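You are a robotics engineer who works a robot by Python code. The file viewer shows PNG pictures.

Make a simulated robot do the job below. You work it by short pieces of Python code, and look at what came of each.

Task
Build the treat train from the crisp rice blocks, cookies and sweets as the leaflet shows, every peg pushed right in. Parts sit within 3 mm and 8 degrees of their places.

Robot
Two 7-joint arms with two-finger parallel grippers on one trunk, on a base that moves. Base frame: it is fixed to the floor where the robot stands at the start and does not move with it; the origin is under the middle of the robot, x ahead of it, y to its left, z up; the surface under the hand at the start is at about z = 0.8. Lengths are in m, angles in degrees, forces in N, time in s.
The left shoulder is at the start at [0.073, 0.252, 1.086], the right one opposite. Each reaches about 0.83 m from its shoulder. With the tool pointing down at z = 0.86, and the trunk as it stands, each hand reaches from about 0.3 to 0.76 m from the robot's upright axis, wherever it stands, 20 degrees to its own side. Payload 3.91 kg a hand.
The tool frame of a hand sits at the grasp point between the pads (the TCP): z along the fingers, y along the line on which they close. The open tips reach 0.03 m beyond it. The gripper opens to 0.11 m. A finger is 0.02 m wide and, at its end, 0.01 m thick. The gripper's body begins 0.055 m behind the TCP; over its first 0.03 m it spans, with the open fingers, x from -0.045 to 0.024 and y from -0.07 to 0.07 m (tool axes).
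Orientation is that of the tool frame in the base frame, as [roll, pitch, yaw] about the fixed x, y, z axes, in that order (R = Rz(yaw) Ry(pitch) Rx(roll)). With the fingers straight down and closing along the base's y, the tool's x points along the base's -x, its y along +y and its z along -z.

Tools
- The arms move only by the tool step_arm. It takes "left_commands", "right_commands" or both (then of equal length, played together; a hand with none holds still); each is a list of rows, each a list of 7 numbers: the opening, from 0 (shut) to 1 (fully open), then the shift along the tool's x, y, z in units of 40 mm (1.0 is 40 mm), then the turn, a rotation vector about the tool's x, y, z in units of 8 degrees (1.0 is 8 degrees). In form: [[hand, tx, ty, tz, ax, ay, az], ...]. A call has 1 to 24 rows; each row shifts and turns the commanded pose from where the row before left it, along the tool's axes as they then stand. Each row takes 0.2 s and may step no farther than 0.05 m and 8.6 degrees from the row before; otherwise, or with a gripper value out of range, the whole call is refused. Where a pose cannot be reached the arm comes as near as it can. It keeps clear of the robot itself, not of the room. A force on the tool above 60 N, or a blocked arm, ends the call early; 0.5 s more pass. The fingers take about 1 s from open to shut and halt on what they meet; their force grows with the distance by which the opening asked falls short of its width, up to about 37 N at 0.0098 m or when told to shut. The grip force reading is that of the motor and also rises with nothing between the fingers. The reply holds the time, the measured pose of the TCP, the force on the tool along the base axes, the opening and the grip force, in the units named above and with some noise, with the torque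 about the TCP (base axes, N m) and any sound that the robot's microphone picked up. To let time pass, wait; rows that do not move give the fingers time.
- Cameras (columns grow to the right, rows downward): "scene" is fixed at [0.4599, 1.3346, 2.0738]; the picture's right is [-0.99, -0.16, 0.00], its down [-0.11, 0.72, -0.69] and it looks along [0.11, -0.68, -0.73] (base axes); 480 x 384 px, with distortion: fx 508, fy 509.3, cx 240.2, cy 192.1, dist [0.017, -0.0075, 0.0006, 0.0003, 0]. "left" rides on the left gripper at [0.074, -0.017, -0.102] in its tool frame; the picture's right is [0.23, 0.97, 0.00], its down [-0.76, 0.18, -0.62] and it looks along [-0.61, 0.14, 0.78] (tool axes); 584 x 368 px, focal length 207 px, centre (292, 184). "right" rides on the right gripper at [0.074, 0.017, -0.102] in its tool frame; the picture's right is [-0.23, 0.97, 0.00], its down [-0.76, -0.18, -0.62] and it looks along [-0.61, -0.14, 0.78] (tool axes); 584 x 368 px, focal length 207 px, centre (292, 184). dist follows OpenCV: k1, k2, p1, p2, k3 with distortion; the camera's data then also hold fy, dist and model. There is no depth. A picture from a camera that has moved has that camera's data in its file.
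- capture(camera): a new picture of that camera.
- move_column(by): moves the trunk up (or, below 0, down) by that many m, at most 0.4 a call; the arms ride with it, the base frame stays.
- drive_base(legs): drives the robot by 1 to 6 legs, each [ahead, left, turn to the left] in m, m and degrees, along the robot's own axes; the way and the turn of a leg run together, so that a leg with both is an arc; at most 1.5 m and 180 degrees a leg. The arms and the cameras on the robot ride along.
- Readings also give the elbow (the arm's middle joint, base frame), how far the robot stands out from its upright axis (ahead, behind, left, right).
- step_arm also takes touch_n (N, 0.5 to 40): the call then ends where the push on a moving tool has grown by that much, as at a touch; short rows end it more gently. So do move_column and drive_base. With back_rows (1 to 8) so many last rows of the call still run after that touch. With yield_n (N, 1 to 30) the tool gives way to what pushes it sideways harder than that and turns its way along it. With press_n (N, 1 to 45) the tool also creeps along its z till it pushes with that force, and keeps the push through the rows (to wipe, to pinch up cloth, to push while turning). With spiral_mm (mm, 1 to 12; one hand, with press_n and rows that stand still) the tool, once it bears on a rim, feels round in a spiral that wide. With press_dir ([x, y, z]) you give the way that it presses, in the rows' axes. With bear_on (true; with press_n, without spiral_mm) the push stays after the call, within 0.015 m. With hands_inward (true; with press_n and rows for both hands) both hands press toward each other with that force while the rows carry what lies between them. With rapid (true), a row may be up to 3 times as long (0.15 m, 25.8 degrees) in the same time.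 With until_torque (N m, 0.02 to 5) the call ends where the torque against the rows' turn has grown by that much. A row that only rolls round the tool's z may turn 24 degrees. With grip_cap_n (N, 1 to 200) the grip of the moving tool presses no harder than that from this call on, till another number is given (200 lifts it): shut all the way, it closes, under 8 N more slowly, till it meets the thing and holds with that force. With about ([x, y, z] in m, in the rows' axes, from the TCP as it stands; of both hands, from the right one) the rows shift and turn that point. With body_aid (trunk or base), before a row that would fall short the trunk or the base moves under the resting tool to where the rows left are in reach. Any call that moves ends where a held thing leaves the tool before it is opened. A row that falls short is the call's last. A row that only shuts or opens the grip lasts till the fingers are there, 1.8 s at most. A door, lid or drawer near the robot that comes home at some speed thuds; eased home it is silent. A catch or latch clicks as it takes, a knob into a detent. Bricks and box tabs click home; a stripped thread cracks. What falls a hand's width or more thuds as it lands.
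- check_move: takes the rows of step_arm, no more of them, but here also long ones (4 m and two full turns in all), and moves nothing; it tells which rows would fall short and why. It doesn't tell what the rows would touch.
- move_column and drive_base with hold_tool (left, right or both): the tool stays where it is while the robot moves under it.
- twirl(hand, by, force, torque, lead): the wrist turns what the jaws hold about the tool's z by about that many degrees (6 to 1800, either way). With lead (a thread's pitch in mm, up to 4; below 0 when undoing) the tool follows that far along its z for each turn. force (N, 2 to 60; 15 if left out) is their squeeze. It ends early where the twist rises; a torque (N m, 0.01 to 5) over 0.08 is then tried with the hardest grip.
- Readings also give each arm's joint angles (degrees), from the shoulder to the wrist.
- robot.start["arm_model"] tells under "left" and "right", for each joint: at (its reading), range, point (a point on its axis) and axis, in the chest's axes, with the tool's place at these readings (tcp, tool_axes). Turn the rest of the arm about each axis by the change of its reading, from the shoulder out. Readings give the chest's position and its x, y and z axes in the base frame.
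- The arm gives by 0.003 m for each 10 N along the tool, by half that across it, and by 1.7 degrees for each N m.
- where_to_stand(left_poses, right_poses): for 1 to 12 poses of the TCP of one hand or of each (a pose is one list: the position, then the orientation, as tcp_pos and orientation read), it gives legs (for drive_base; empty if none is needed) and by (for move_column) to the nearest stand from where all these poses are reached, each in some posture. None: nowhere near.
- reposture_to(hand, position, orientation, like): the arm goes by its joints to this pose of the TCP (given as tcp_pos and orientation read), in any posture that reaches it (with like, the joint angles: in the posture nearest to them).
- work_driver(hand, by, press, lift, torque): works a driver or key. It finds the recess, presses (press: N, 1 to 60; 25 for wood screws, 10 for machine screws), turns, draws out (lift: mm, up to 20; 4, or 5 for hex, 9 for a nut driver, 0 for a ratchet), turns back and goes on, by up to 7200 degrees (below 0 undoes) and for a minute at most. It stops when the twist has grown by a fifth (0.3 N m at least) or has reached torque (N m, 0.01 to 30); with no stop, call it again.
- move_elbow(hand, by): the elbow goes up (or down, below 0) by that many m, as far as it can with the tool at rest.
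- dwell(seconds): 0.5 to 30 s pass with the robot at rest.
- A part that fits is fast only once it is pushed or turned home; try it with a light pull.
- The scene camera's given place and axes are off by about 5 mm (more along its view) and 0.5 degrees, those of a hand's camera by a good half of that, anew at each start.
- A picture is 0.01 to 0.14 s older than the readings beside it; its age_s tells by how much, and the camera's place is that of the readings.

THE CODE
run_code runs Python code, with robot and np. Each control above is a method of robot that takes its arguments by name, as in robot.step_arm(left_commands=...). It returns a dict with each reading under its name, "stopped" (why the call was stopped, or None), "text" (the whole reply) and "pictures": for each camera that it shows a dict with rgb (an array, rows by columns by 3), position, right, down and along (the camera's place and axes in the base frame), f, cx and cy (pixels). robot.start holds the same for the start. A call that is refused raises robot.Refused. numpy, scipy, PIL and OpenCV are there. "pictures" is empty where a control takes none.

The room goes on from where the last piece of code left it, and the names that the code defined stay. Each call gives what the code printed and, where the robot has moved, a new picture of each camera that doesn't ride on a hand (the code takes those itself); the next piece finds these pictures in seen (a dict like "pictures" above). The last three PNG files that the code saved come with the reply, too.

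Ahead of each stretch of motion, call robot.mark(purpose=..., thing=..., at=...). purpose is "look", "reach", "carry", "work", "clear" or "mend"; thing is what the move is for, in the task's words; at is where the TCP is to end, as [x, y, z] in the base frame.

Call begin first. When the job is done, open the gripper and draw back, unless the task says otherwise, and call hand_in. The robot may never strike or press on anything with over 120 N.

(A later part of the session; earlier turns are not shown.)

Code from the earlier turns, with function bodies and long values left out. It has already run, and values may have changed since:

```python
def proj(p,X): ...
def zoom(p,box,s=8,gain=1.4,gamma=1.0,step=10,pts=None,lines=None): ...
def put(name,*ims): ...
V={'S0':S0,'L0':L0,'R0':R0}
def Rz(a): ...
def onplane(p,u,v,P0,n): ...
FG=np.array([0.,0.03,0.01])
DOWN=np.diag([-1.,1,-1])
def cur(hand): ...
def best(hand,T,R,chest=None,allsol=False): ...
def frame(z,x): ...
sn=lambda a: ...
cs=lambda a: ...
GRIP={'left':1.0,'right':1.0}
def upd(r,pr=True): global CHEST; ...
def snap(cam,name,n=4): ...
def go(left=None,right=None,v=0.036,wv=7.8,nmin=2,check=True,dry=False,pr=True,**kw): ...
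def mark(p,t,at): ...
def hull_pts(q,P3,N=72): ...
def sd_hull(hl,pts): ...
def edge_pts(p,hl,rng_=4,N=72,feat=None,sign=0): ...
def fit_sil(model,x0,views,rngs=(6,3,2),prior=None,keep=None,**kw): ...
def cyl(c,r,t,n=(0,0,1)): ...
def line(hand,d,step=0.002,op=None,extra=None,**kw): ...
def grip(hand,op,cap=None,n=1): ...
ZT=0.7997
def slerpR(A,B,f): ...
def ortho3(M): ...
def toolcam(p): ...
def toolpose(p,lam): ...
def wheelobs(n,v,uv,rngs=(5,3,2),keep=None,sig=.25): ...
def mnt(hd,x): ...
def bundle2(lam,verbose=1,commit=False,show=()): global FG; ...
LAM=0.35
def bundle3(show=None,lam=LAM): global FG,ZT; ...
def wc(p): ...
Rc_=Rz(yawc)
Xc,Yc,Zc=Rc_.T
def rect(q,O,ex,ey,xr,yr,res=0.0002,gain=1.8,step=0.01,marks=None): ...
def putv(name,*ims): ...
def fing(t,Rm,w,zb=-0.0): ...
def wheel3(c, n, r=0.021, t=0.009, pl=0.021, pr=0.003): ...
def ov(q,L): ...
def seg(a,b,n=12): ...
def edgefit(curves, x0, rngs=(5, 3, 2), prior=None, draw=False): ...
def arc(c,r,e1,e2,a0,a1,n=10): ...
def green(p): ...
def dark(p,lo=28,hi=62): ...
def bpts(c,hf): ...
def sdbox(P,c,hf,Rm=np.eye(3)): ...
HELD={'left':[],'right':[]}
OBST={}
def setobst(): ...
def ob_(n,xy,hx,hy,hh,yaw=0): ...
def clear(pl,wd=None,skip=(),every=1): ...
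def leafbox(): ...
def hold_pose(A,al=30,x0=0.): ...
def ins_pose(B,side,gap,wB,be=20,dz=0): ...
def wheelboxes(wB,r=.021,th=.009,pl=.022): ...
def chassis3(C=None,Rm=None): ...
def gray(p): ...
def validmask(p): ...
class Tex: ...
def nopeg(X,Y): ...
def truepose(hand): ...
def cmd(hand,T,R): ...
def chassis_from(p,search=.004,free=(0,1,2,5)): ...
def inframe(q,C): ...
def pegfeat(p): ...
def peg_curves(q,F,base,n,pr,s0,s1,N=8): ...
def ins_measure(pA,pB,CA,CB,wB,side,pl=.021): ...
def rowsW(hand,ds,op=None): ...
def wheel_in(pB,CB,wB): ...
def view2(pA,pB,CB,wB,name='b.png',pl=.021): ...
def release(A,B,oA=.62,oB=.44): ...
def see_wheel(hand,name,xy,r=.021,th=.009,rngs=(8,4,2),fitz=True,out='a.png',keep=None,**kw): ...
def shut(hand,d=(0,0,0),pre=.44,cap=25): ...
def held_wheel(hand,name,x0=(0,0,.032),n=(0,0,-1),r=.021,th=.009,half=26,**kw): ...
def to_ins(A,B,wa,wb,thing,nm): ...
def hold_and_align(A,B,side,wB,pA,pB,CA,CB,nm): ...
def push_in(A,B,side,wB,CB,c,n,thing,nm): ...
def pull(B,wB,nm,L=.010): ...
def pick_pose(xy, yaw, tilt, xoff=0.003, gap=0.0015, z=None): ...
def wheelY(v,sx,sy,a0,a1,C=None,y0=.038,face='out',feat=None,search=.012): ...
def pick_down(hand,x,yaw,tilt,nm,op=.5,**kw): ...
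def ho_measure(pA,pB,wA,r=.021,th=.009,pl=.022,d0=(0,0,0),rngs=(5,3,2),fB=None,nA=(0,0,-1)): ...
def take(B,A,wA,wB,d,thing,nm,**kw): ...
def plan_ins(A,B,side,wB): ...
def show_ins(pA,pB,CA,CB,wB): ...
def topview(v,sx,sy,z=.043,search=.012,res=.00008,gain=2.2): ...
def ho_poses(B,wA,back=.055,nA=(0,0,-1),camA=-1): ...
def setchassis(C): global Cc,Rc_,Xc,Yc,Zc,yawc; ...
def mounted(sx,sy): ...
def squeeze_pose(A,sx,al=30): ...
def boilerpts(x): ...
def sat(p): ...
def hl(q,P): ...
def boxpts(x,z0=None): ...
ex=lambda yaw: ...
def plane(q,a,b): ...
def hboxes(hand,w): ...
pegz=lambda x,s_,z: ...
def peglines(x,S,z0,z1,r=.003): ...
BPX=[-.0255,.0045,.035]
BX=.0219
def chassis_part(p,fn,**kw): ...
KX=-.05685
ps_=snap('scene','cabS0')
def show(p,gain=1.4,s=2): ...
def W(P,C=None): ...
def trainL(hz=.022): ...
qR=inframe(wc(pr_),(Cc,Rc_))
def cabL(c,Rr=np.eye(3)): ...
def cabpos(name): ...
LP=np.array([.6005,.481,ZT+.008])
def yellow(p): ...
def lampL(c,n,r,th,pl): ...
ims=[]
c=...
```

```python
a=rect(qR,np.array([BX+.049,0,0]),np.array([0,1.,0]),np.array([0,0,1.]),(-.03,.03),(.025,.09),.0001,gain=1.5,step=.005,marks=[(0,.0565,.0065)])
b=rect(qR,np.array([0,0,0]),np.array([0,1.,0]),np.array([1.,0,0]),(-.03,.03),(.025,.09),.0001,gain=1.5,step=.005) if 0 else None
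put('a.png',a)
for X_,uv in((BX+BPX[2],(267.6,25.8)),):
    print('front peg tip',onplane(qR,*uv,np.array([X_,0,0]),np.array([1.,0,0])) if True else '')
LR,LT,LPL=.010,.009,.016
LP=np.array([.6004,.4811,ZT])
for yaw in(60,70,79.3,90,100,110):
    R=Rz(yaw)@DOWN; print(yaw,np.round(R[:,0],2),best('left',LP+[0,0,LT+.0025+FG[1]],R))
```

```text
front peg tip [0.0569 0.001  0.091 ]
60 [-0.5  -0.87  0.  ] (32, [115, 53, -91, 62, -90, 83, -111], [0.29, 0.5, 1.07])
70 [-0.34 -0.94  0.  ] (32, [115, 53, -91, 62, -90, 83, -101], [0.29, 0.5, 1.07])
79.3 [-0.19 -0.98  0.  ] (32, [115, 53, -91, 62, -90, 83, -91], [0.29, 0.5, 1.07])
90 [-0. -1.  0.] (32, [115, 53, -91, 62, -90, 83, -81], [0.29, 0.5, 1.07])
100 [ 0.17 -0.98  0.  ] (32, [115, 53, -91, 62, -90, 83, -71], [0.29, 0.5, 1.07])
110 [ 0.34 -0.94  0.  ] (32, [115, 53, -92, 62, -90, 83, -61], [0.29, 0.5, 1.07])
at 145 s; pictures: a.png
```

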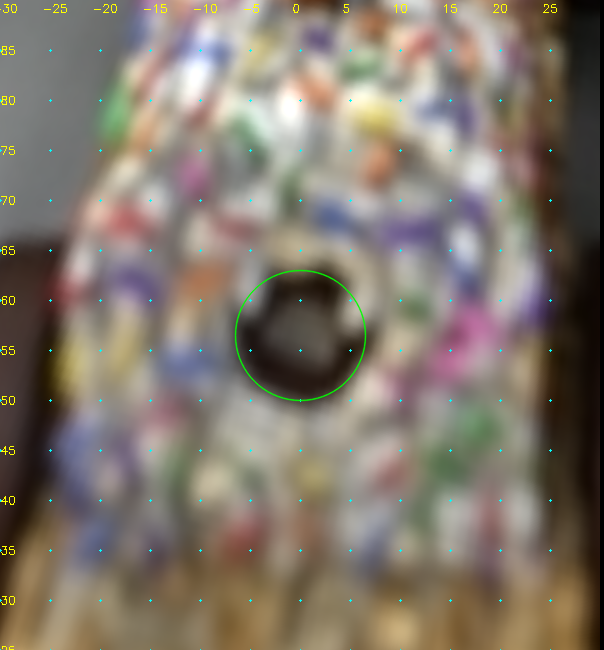

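```python
HOLEZ=.0565; DECK=.0335
HELD['left']=[]
def settrain():
    setobst()
    OBST['boiler']=(W([BX,0,DECK+.023]),np.array([.05,.023,.023]),Rc_); OBST['bpegs']=(W([BX+.005,0,.085]),np.array([.034,.003,.007]),Rc_)
    OBST['cab']=(W([KX,0,.034+.031]),np.array([.026,.027,.031]),Rc_); OBST['kpegs']=(W([KX,0,.1]),np.array([.016,.003,.005]),Rc_)
    OBST.pop('cpegs',None)
settrain()
t0,R0=cur('left')
RL=Rz(85)@DOWN; gl=LP+[0,0,LT+.0025+FG[1]]
wl_=[(t0+[0,0,.062],R0,.66),(np.array([.50,.06,.965]),R0,.55),(gl+[-.012,-.05,.075],RL,.32),(gl+[0,0,.035],RL,.3)]
G0=GRIP['left']; GRIP['left']=.66
pl=go(left=wl_,dry=True,v=.04); clear(pl); GRIP['left']=G0
```

```text
18 rows: every row is in reach
{'hands': (154, 0), 'l-lamp': (20, 17), 'l-boiler': (22, 0), 'l-cab': (8, 0)}
at 145 s; pictures: scene
```

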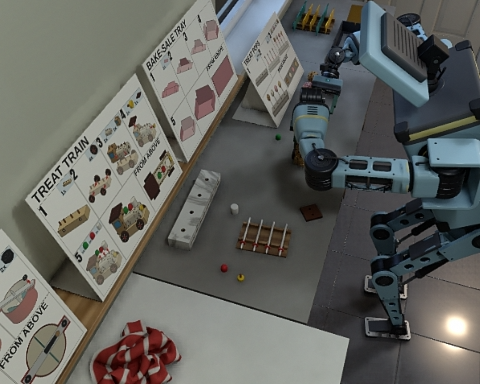

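```python
mark('clear','cab block',t0+[0,0,.062])
r=grip('left',.66)
p=snap('left','cabL5',3)
mark('reach','yellow lamp',gl)
r=go(left=wl_,v=.04)
p2=snap('left','lampL0',3)
put('a.png',zoom(p,(200,0,420,230),4,1.5))
q=wc(p2); put('b.png',zoom(p2,(200,40,400,200),5,1.6,lines=ov(q,lampL(LP,(0,0,1),LR,LT,LPL))))
```

```text
l [0.4608, -0.064, 0.8912] [-179.9, 0.0, -101.1] F [0.5, 0.4, -0.5] w 0.0728 0.0 q [113, 3, -83, 89, -98, 96, -16]
r [0.4128, -0.2991, 0.8907] [179.6, -55.0, 79.6] F [0.1, -0.1, -0.5] w 0.0768 0.1 q [93, 87, -78, 118, -44, 48, -76]
  > left joints allow a turn about the tool's z of: [150.0, -190.0]
  > stops so far: 1
l [0.5971, 0.4812, 0.8694] [179.8, -0.3, -94.8] F [-0.4, 0.3, 1.3] w 0.034 0.0 q [112, 54, -80, 64, -95, 90, -85]
r [0.4128, -0.299, 0.8906] [179.6, -55.0, 79.5] F [0.1, -0.5, 0.2] w 0.0768 0.2 q [93, 87, -78, 118, -44, 48, -76]
  > left joints allow a turn about the tool's z of: [80.0, -250.0]
  > stops so far: 1
at 150 s; pictures: scene, a.png, b.png
```

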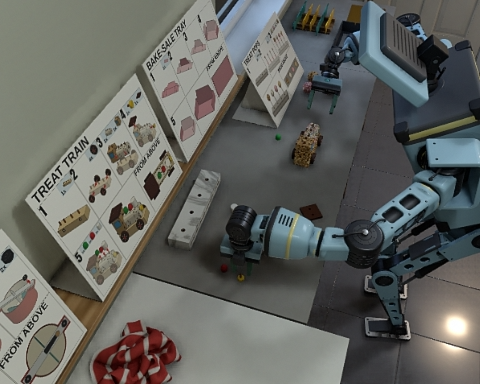

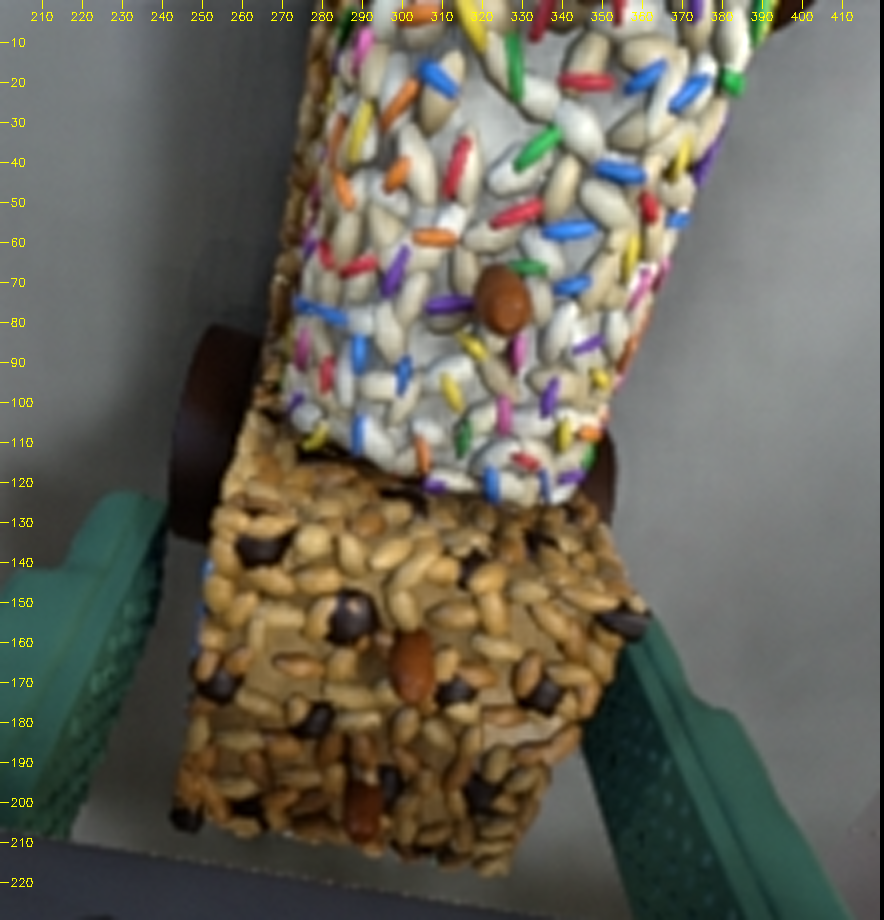

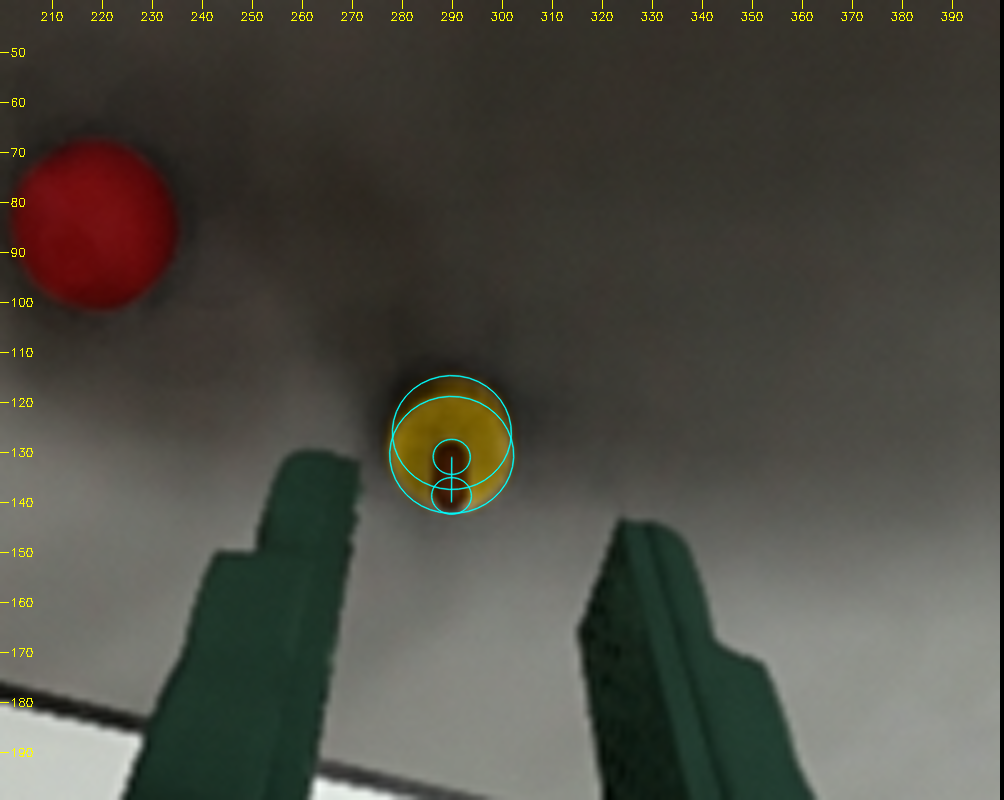

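```python
def seelamp(p,rngs=(4,3,2),keep=None):
    q=wc(p); y=yellow(p); qq=dict(q); qq['flt']=np.repeat((1-y['feat'])*200+20,3,-1)
    x,E,m=fit_sil(lambda x:cyl([x[0],x[1],x[2]],.0097,.0085),LP,[qq],rngs=rngs,sign=1,keep=keep,prior=[.05,.05,.002]); t,Rm=toolpose(p,LAM)
    print('lamp',np.round(x,4),round(m,2),'in tool',np.round(Rm.T@(x-t),4)); return x,E
x,E=seelamp(p2,keep=lambda i,e:e[:,1]<137)
gl=x+[0,0,LT+.0025+FG[1]]
r=go(left=[cmd('left',gl+[0,0,.002],RL)+(.2,)],v=.012)
p=snap('left','lampL1',3); t1,R1=toolpose(p,LAM); print('left to go',gl-t1,'tool',R1.T@(gl-t1))
put('b.png',zoom(p,(240,90,360,200),8,2,lines=ov(wc(p),lampL(x,(0,0,1),LR,LT,LPL))))
```

```text
lamp [0.6007 0.4777 0.808 ] 0.22 in tool [ 0.003  -0.0042  0.0615]
l [0.6, 0.4786, 0.8508] [-179.9, 0.3, -94.9] F [0.0, -0.2, -0.2] w 0.0217 0.1 q [110, 54, -81, 64, -96, 88, -85]
r [0.4128, -0.2991, 0.8905] [179.6, -55.0, 79.5] F [0.2, -0.6, -0.3] w 0.0768 0.1 q [93, 87, -78, 118, -44, 48, -76]
  > left joints allow a turn about the tool's z of: [80.0, -250.0]
  > stops so far: 1
left to go [ 0.0012 -0.0008 -0.0021] tool [ 0.0007 -0.0012  0.0021]
at 152 s; pictures: scene, b.png
```

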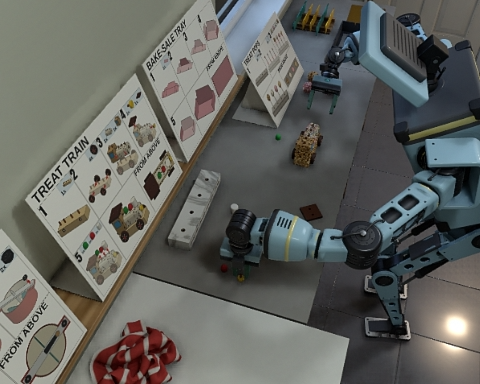

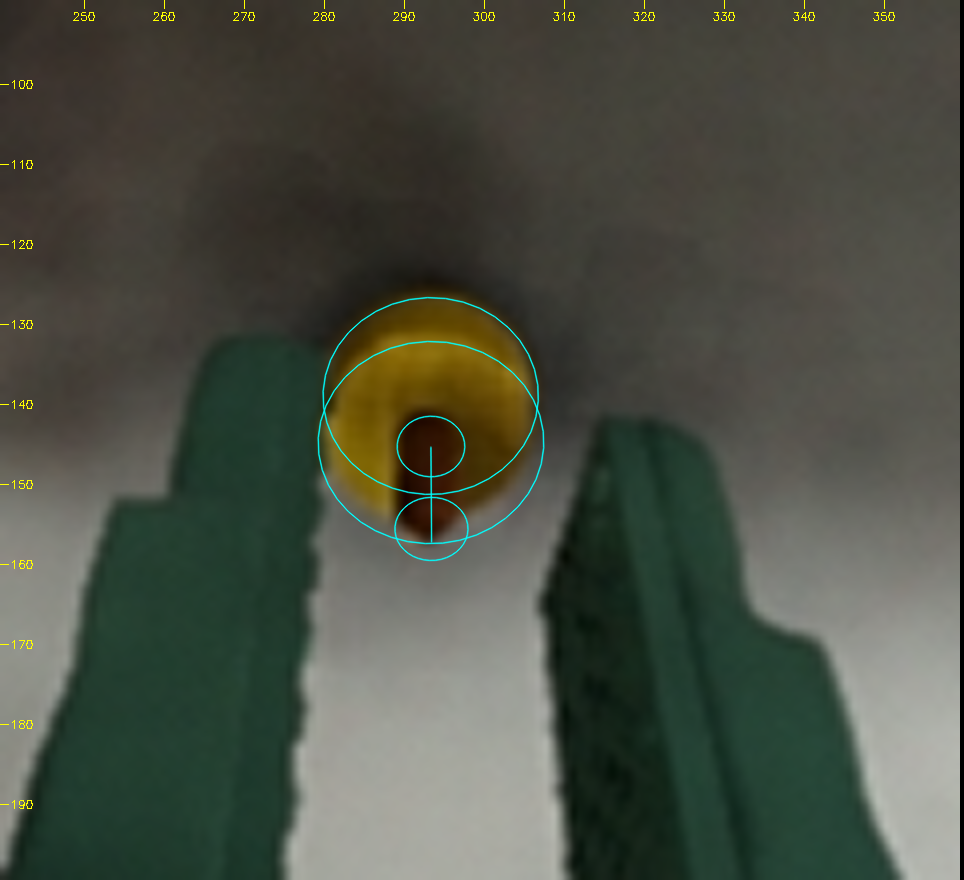

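```python
def yq(p):
    q=wc(p); y=yellow(p); q=dict(q); q['flt']=np.repeat((1-y['feat'])*200+20,3,-1); return q
kp=lambda i,e:(e[:,1]<137) if i==0 else ((e[:,1]<151)&(e[:,0]>283))
x,E,m=fit_sil(lambda x:cyl([x[0],x[1],x[2]],x[3],.0085),[*LP,.01],[yq(p2),yq(p)],rngs=(4,3,2),sign=1,keep=kp); print(x,m)
x2,E,m=fit_sil(lambda x:cyl([x[0],x[1],ZT],x[2],.0085),[*LP[:2],.01],[yq(p)],rngs=(4,3,2),sign=1,keep=lambda i,e:kp(1,e)); print(x2,m)
put('b.png',zoom(p,(260,110,330,180),12,2,lines=ov(wc(p),lampL([x2[0],x2[1],ZT],(0,0,1),LR,LT,LPL)),pts=E[0]))
gl=np.array([x2[0],x2[1],ZT+LT+.0025+FG[1]]); print('to go',gl-t1,R1.T@(gl-t1))
```

```text
[0.5993 0.4874 0.785  0.0112] 0.22538694130417125
[0.6004 0.4791 0.0097] 0.20578638611122352
to go [ 0.0009  0.0007 -0.0091] [-0.0007 -0.0008  0.0091]
at 152 s; pictures: b.png
```

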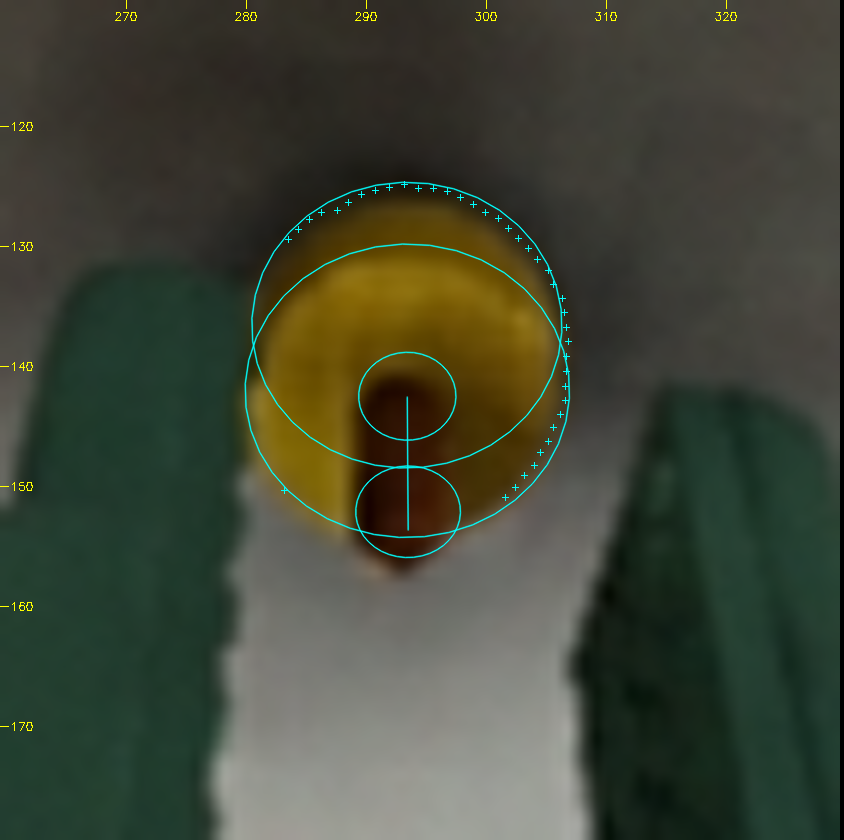

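```python
LP=np.array([.6007,.4806,ZT]); gl=LP+[0,0,LT+.0025+FG[1]]
r=line('left',(gl-t1)*[.8,.8,1],step=.003,touch_n=4)
p=snap('left','lampL2',3); t1,R1=toolpose(p,LAM); print('left to go',gl-t1,'tool',R1.T@(gl-t1))
put('b.png',zoom(p,(255,110,345,190),10,2,lines=ov(wc(p),lampL(LP,(0,0,1),LR,LT,LPL)+fing(t1,R1,p['w']))))
```

```text
l [0.5983, 0.4784, 0.8419] [-179.9, 0.3, -94.9] F [0.2, 0.4, -0.6] w 0.0217 0.0 q [109, 53, -81, 64, -96, 87, -85]
r [0.4128, -0.2991, 0.8905] [179.6, -55.0, 79.5] F [0.1, 0.1, 0.2] w 0.0768 0.1 q [93, 87, -78, 118, -44, 48, -76]
  > left joints allow a turn about the tool's z of: [80.0, -260.0]
  > stops so far: 1
left to go [ 0.0018  0.0019 -0.0005] tool [-0.002  -0.0017  0.0005]
at 153 s; pictures: scene, b.png
```

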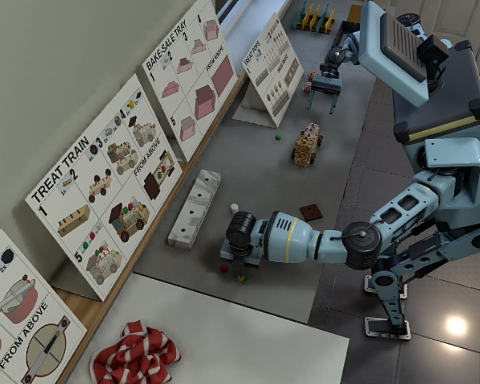

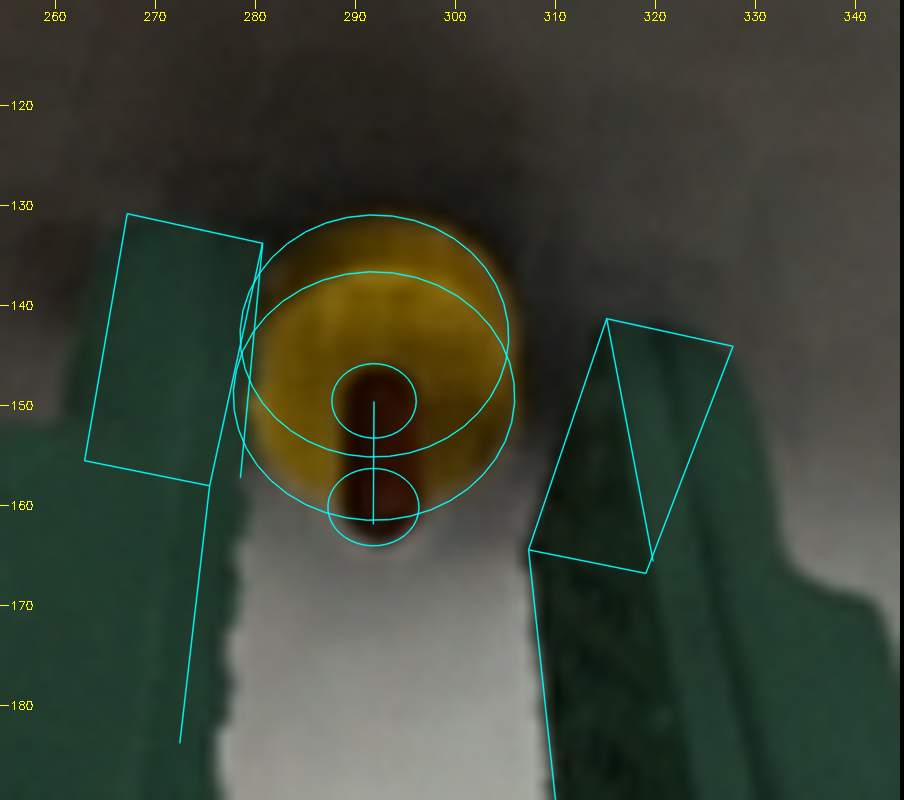

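```python
r=upd(robot.step_arm(left_commands=[[.09,-.0005/.04,-.0008/.04,0,0,0,0],[.012,0,0,0,0,0,0],[.012,0,0,0,0,0,0]],grip_cap_n=15)); GRIP['left']=.012
p=snap('left','lampL3',3); t1,R1=toolpose(p,LAM); print('lamp in tool',R1.T@(LP-t1))
put('b.png',zoom(p,(255,110,345,190),10,2,lines=ov(wc(p),lampL(LP,(0,0,1),LR,LT,LPL))))
```

```text
l [0.6, 0.4809, 0.8418] [-179.9, 0.3, -94.9] F [0.4, -0.1, -0.4] w 0.0046 16.5 q [109, 53, -81, 63, -96, 87, -85]
r [0.4128, -0.2991, 0.8905] [179.6, -55.0, 79.5] F [0.8, 1.1, 0.6] w 0.0768 0.0 q [93, 87, -78, 118, -44, 48, -76]
  > left joints allow a turn about the tool's z of: [80.0, -260.0]
  > stops so far: 1
lamp in tool [ 0.0004 -0.0006  0.041 ]
at 155 s; pictures: scene, b.png
```

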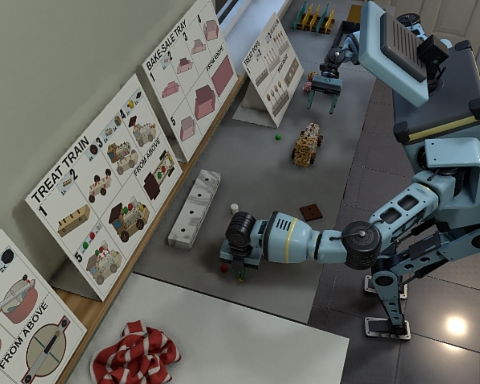

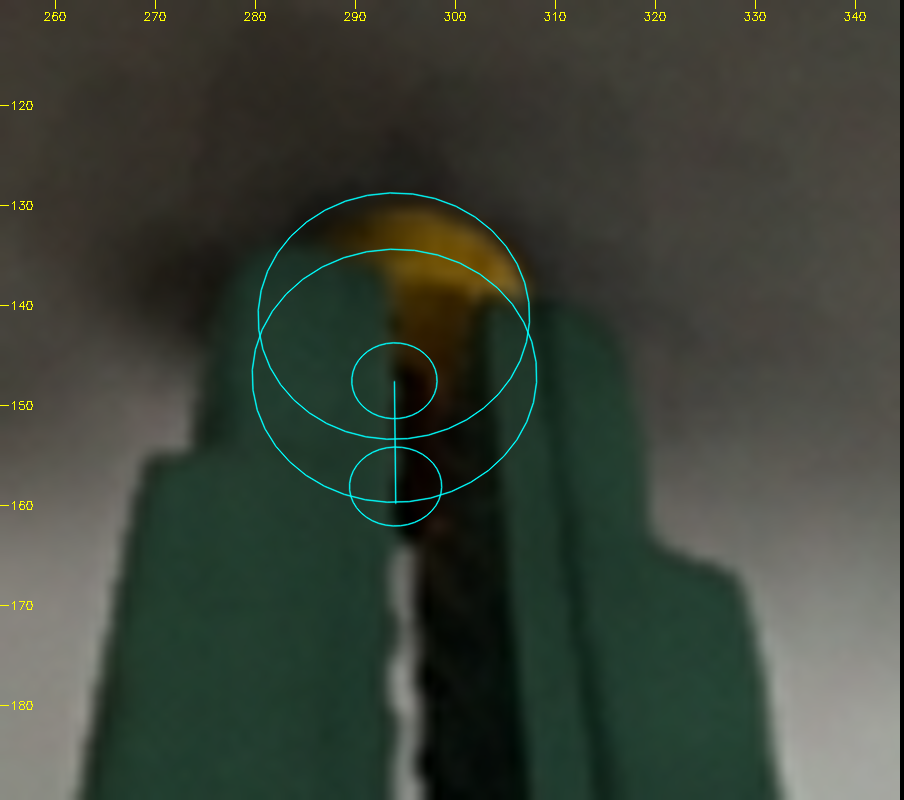

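```python
OBST.pop('lamp',None)
wA=np.array([0,0,.0365]); WBL=np.array([.0085,0,.0215])
HELD['left']=[(wA,np.array([.01,.01,.0045]))]
for tau in(35,45):
  for X_,Z_ in((.02,.15),(.05,.14),(-.02,.16)):
    RA=frame(Xc*sn(tau)-Zc*cs(tau),Xc); RB=frame(-Xc*cs(tau)-Zc*sn(tau),Zc); H=W([X_,0,Z_])
    print(tau,X_,Z_,np.round(RB[:,0]+RA[:,2],3),best('left',H-RA@wA,RA),best('right',H-RB@WBL,RB))
for tau in(35,45,55):
    RS=frame(Xc*sn(tau)-Zc*cs(tau),Xc); tS=W([-.052,0,.066])-RS[:,2]*FG[1]; print('steady',tau,best('left',tS,RS))
RI=frame(-Zc,-Xc); tI=W([BX+.05+.0045,0,HOLEZ])-RI@WBL; print('ins',best('right',tI,RI))
```

```text
35 0.02 0.15 [ 0.  0. -0.] (34, [120, 11, -81, 95, -79, 65, -19], [0.4, 0.29, 1.09]) (18, [92, 67, -62, 126, -72, 48, -32], [0.21, -0.55, 1.03])
35 0.05 0.14 [ 0.  0. -0.] (30, [119, 7, -81, 92, -82, 65, -17], [0.41, 0.26, 1.08]) (18, [89, 72, -61, 126, -66, 48, -40], [0.19, -0.56, 1.04])
35 -0.02 0.16 [ 0.  0. -0.] (40, [120, 17, -79, 98, -77, 67, -21], [0.4, 0.32, 1.09]) (18, [95, 60, -63, 126, -79, 48, -23], [0.25, -0.53, 1.02])
45 0.02 0.15 [0. 0. 0.] (39, [113, 16, -78, 98, -80, 59, -22], [0.4, 0.31, 1.05]) (18, [99, 63, -64, 126, -78, 58, -22], [0.24, -0.54, 1.04])
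45 0.05 0.14 [0. 0. 0.] (34, [113, 11, -79, 96, -82, 57, -21], [0.4, 0.29, 1.05]) (18, [96, 69, -63, 126, -75, 58, -28], [0.21, -0.55, 1.04])
45 -0.02 0.16 [0. 0. 0.] (43, [113, 21, -75, 101, -77, 61, -25], [0.39, 0.35, 1.05]) (19, [102, 56, -66, 125, -83, 59, -15], [0.27, -0.51, 1.04])
steady 35 (43, [108, 22, -82, 101, -86, 63, -26], [0.39, 0.35, 1.03])
steady 45 (42, [102, 26, -78, 102, -83, 57, -33], [0.37, 0.37, 0.99])
steady 55 (43, [95, 28, -74, 101, -78, 52, -42], [0.35, 0.38, 0.96])
ins (22, [124, 49, -98, 122, -91, 84, -6], [0.31, -0.48, 1.1])
at 155 s; pictures: none, as the robot has not moved
```

```python
tau=42; HL=W([.04,0,.145])
RA=frame(Xc*sn(tau)-Zc*cs(tau),Xc); RB=frame(-Xc*cs(tau)-Zc*sn(tau),Zc)
tA=HL-RA@wA; tB=HL-RB@(WBL+[0,0,.04])
t0,R0=cur('left')
wl_=[(t0+[-.005,-.01,.06],R0),(np.array([.51,.15,.97]),slerpR(R0,RA,.6)),(tA,RA)]
wr_=[(tB,RB,.36)]
pl=go(left=wl_,right=wr_,dry=True,v=.04); clear(pl)
```

```text
19 rows: every row is in reach
{'hands': (24, 18), 'l-table': (17, 0)}
at 155 s; pictures: scene
```

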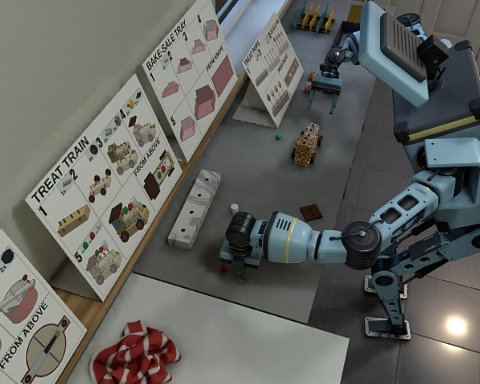

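```python
mark('carry','yellow lamp',tA)
r=go(left=wl_,right=wr_,v=.04)
pA=snap('left','lhA0');pB=snap('right','lhB0')
TA_,RA_=toolpose(pA,LAM); TB_,RB_=toolpose(pB,LAM)
cw=TA_+RA_@wA; nw=-RA_[:,2]; print('lamp in B',RB_.T@(cw-TB_),RB_.T@nw)
LL=wheel3(cw,nw,LR,LT,LPL)
put('a.png',zoom(pA,(200,30,400,200),5,1.6,lines=ov(wc(pA),LL+fing(TB_,RB_,pB['w'],-.03))))
put('b.png',zoom(pB,(220,40,370,190),6,1.6,lines=ov(wc(pB),LL+fing(TA_,RA_,pA['w']))))
```

```text
l [0.4442, -0.1348, 0.9742] [179.7, -42.3, -100.5] F [-0.7, -0.7, -0.7] w 0.0046 16.1 q [111, 10, -74, 96, -85, 64, -19]
r [0.4323, -0.2096, 0.9812] [179.8, -48.1, 79.5] F [0.4, -0.3, 0.3] w 0.0392 0.1 q [106, 74, -70, 126, -64, 56, -35]
  > left joints allow a turn about the tool's z of: [150.0, -190.0]
  > right joints allow a turn about the tool's z of: [210.0, -140.0]
  > stops so far: 1
lamp in B [ 0.0099 -0.0024  0.0606] [1.     0.0049 0.0054]
at 159 s; pictures: scene, a.png, b.png
```

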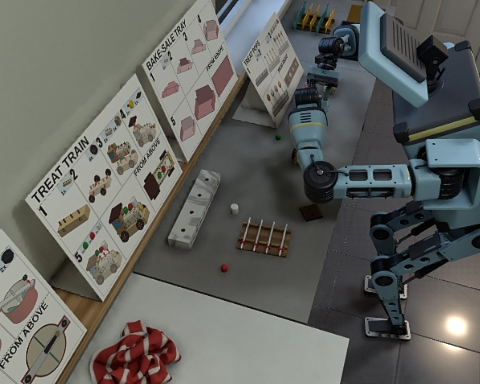

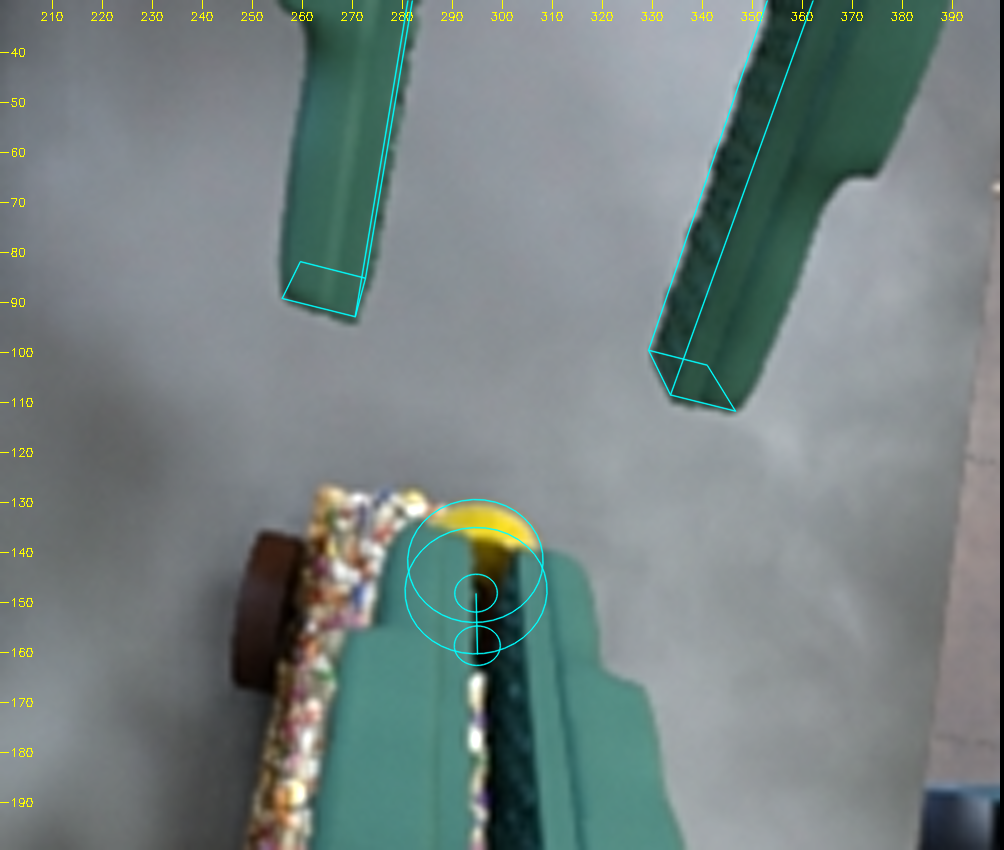

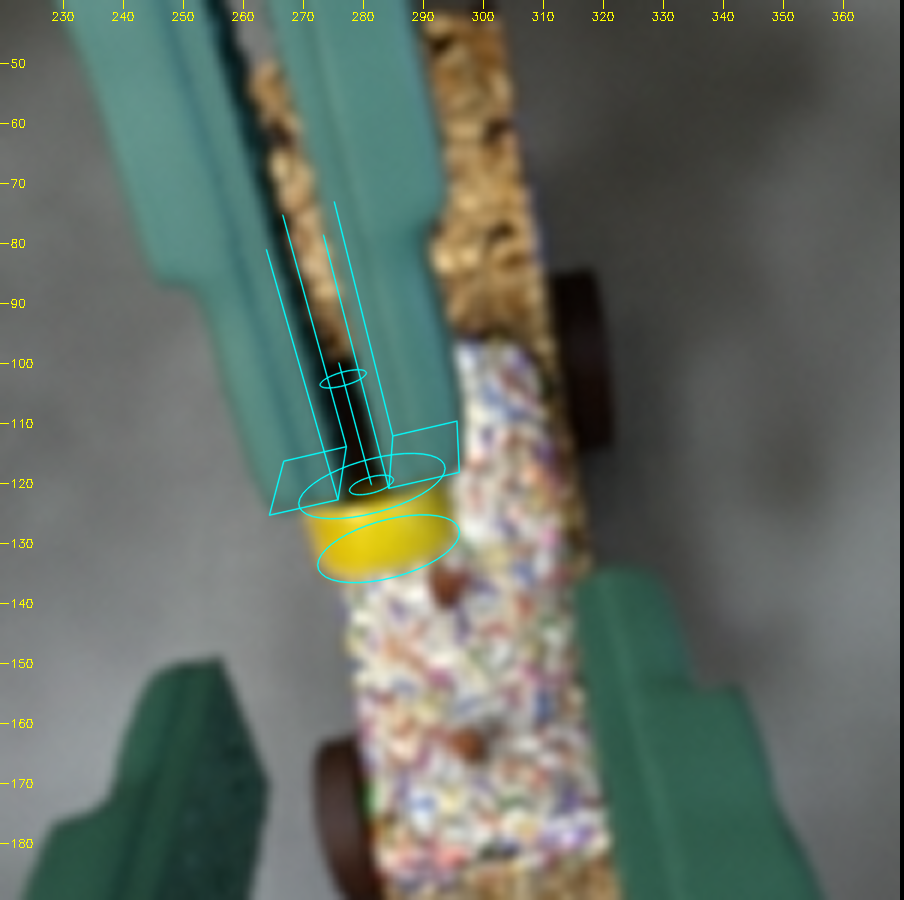

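```python
t,Rm=cur('right'); g=t+Rm@np.array([.0015,-.0022,.0382]); mark('reach','yellow lamp',g)
r=go(right=[(g,Rm,.3)],v=.015)
def holook(nm):
    global pA,pB
    pA=snap('left',nm+'A');pB=snap('right',nm+'B')
    TA_,RA_=toolpose(pA,LAM); TB_,RB_=toolpose(pB,LAM)
    cw=TA_+RA_@wA; nw=-RA_[:,2]; print('lamp in B',RB_.T@(cw-TB_),RB_.T@nw)
    LL=wheel3(cw,nw,LR,LT,LPL)
    put('a.png',zoom(pA,(240,80,360,190),8,1.4,lines=ov(wc(pA),LL+fing(TB_,RB_,pB['w'],-.03))))
    put('b.png',zoom(pB,(235,95,345,195),8,1.5,lines=ov(wc(pB),LL+fing(TA_,RA_,pA['w'])+fing(TB_,RB_,pB['w']))))
holook('lh1')
```

```text
l [0.4443, -0.1346, 0.9743] [179.7, -42.3, -100.6] F [-0.5, 0.0, -0.5] w 0.0046 16.3 q [112, 10, -74, 96, -84, 64, -19]
r [0.4329, -0.179, 0.9583] [179.9, -48.1, 79.4] F [-0.7, 0.1, -1.2] w 0.0337 0.1 q [107, 70, -75, 127, -70, 51, -31]
  > right joints allow a turn about the tool's z of: [210.0, -140.0]
  > stops so far: 1
lamp in B [0.0071 0.0026 0.0235] [1.     0.0049 0.0053]
at 160 s; pictures: scene, a.png, b.png
```

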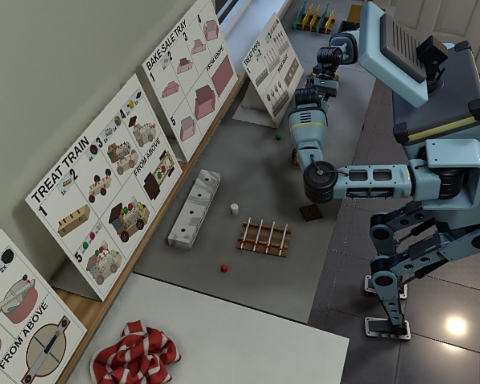

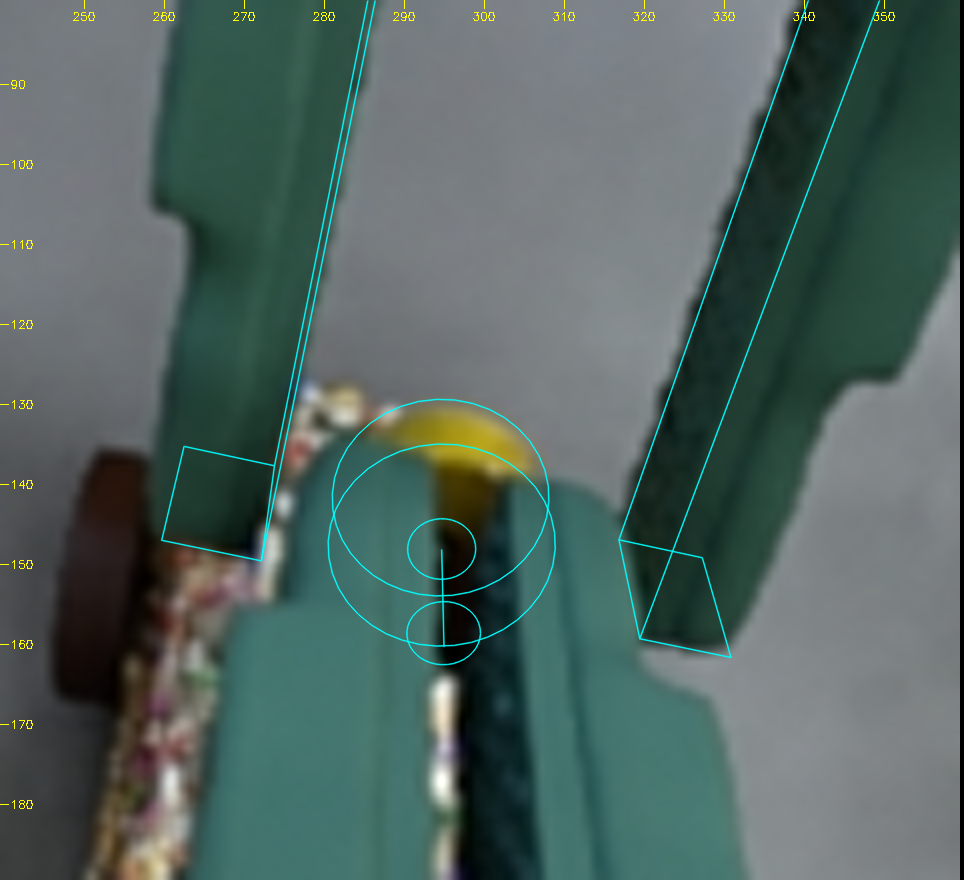

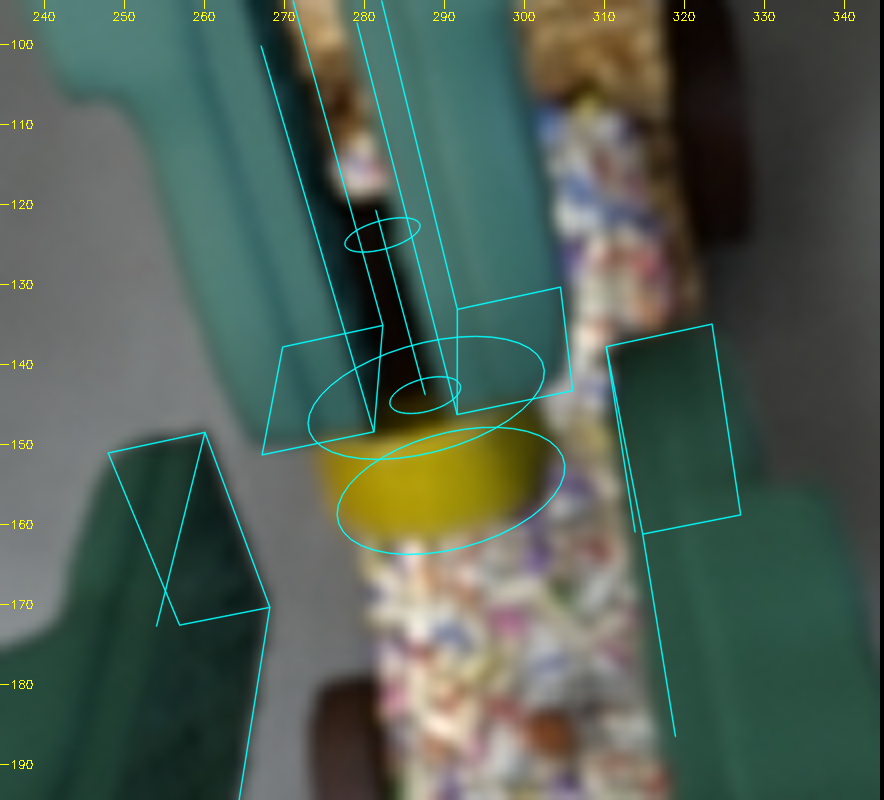

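```python
r=shut('right',(0,.0009,.0012),pre=.25,cap=25)
holook('lh2')
```

```text
l [0.444, -0.1338, 0.9743] [179.6, -42.2, -100.6] F [-0.5, -0.5, 0.8] w 0.0051 16.7 q [112, 10, -74, 96, -84, 64, -19]
r [0.4358, -0.1784, 0.9573] [-179.7, -47.8, 79.1] F [0.4, -0.3, -0.5] w 0.0186 22.6 q [107, 70, -75, 126, -70, 51, -31]
  > right joints allow a turn about the tool's z of: [210.0, -140.0]
  > stops so far: 1
lamp in B [ 0.0074 -0.0007  0.0224] [ 1.      0.0032 -0.0004]
at 162 s; pictures: scene, a.png, b.png
```

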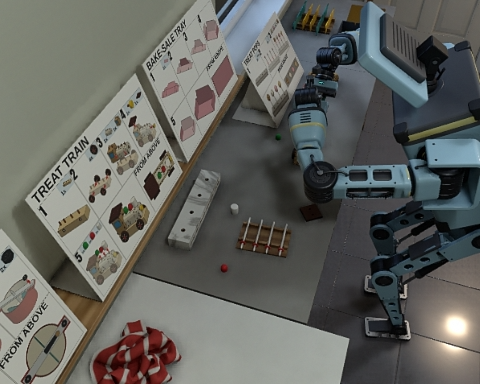

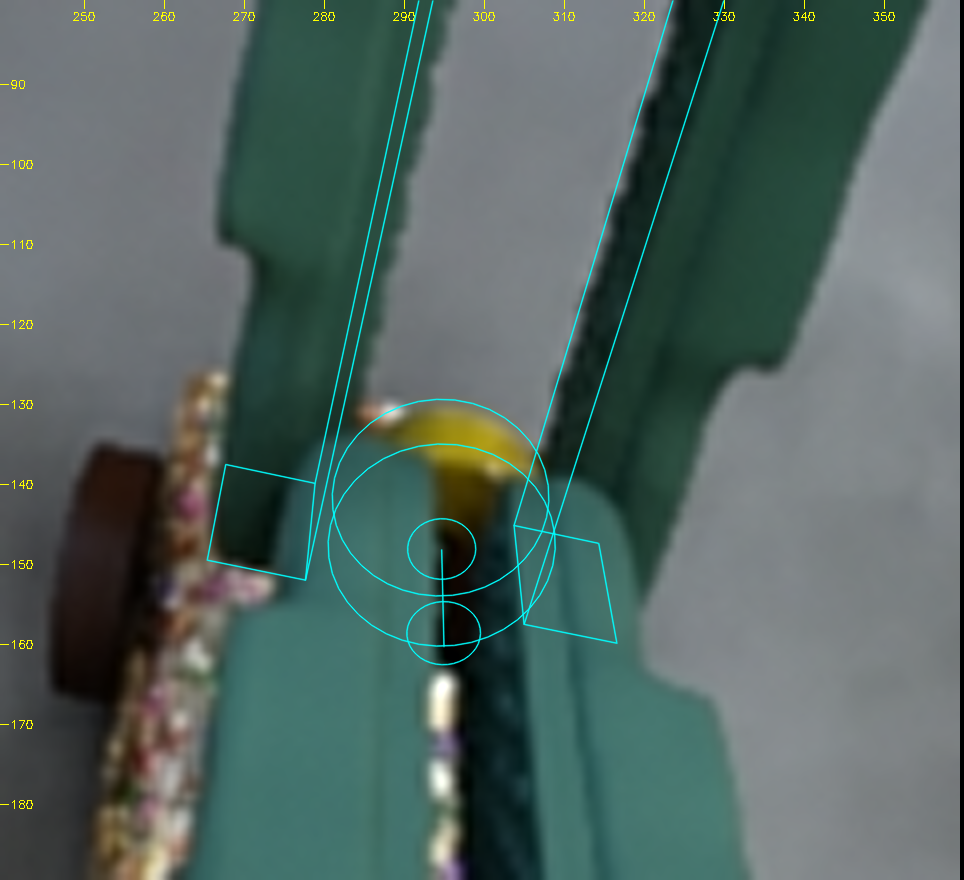

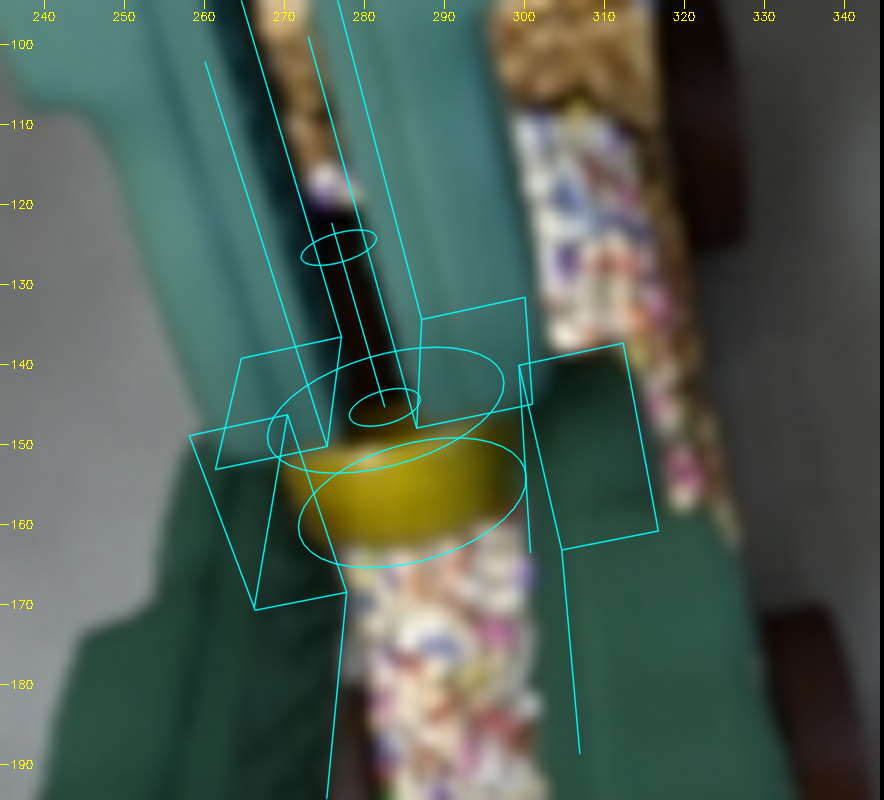

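```python
mark('clear','yellow lamp',cur('left')[0])
r=grip('left',.68)
HELD['left']=[]
holook('lh3')
```

```text
l [0.444, -0.1342, 0.9744] [179.8, -42.2, -100.7] F [-0.3, 0.5, 0.2] w 0.0756 0.0 q [112, 10, -74, 96, -84, 64, -19]
r [0.4356, -0.1786, 0.9572] [-179.8, -48.0, 79.1] F [0.3, -0.7, 0.1] w 0.0186 21.6 q [107, 70, -75, 126, -70, 51, -31]
  > left joints allow a turn about the tool's z of: [150.0, -190.0]
  > stops so far: 1
lamp in B [ 0.0074 -0.0004  0.0222] [1.     0.0016 0.0018]
at 163 s; pictures: scene, a.png, b.png
```

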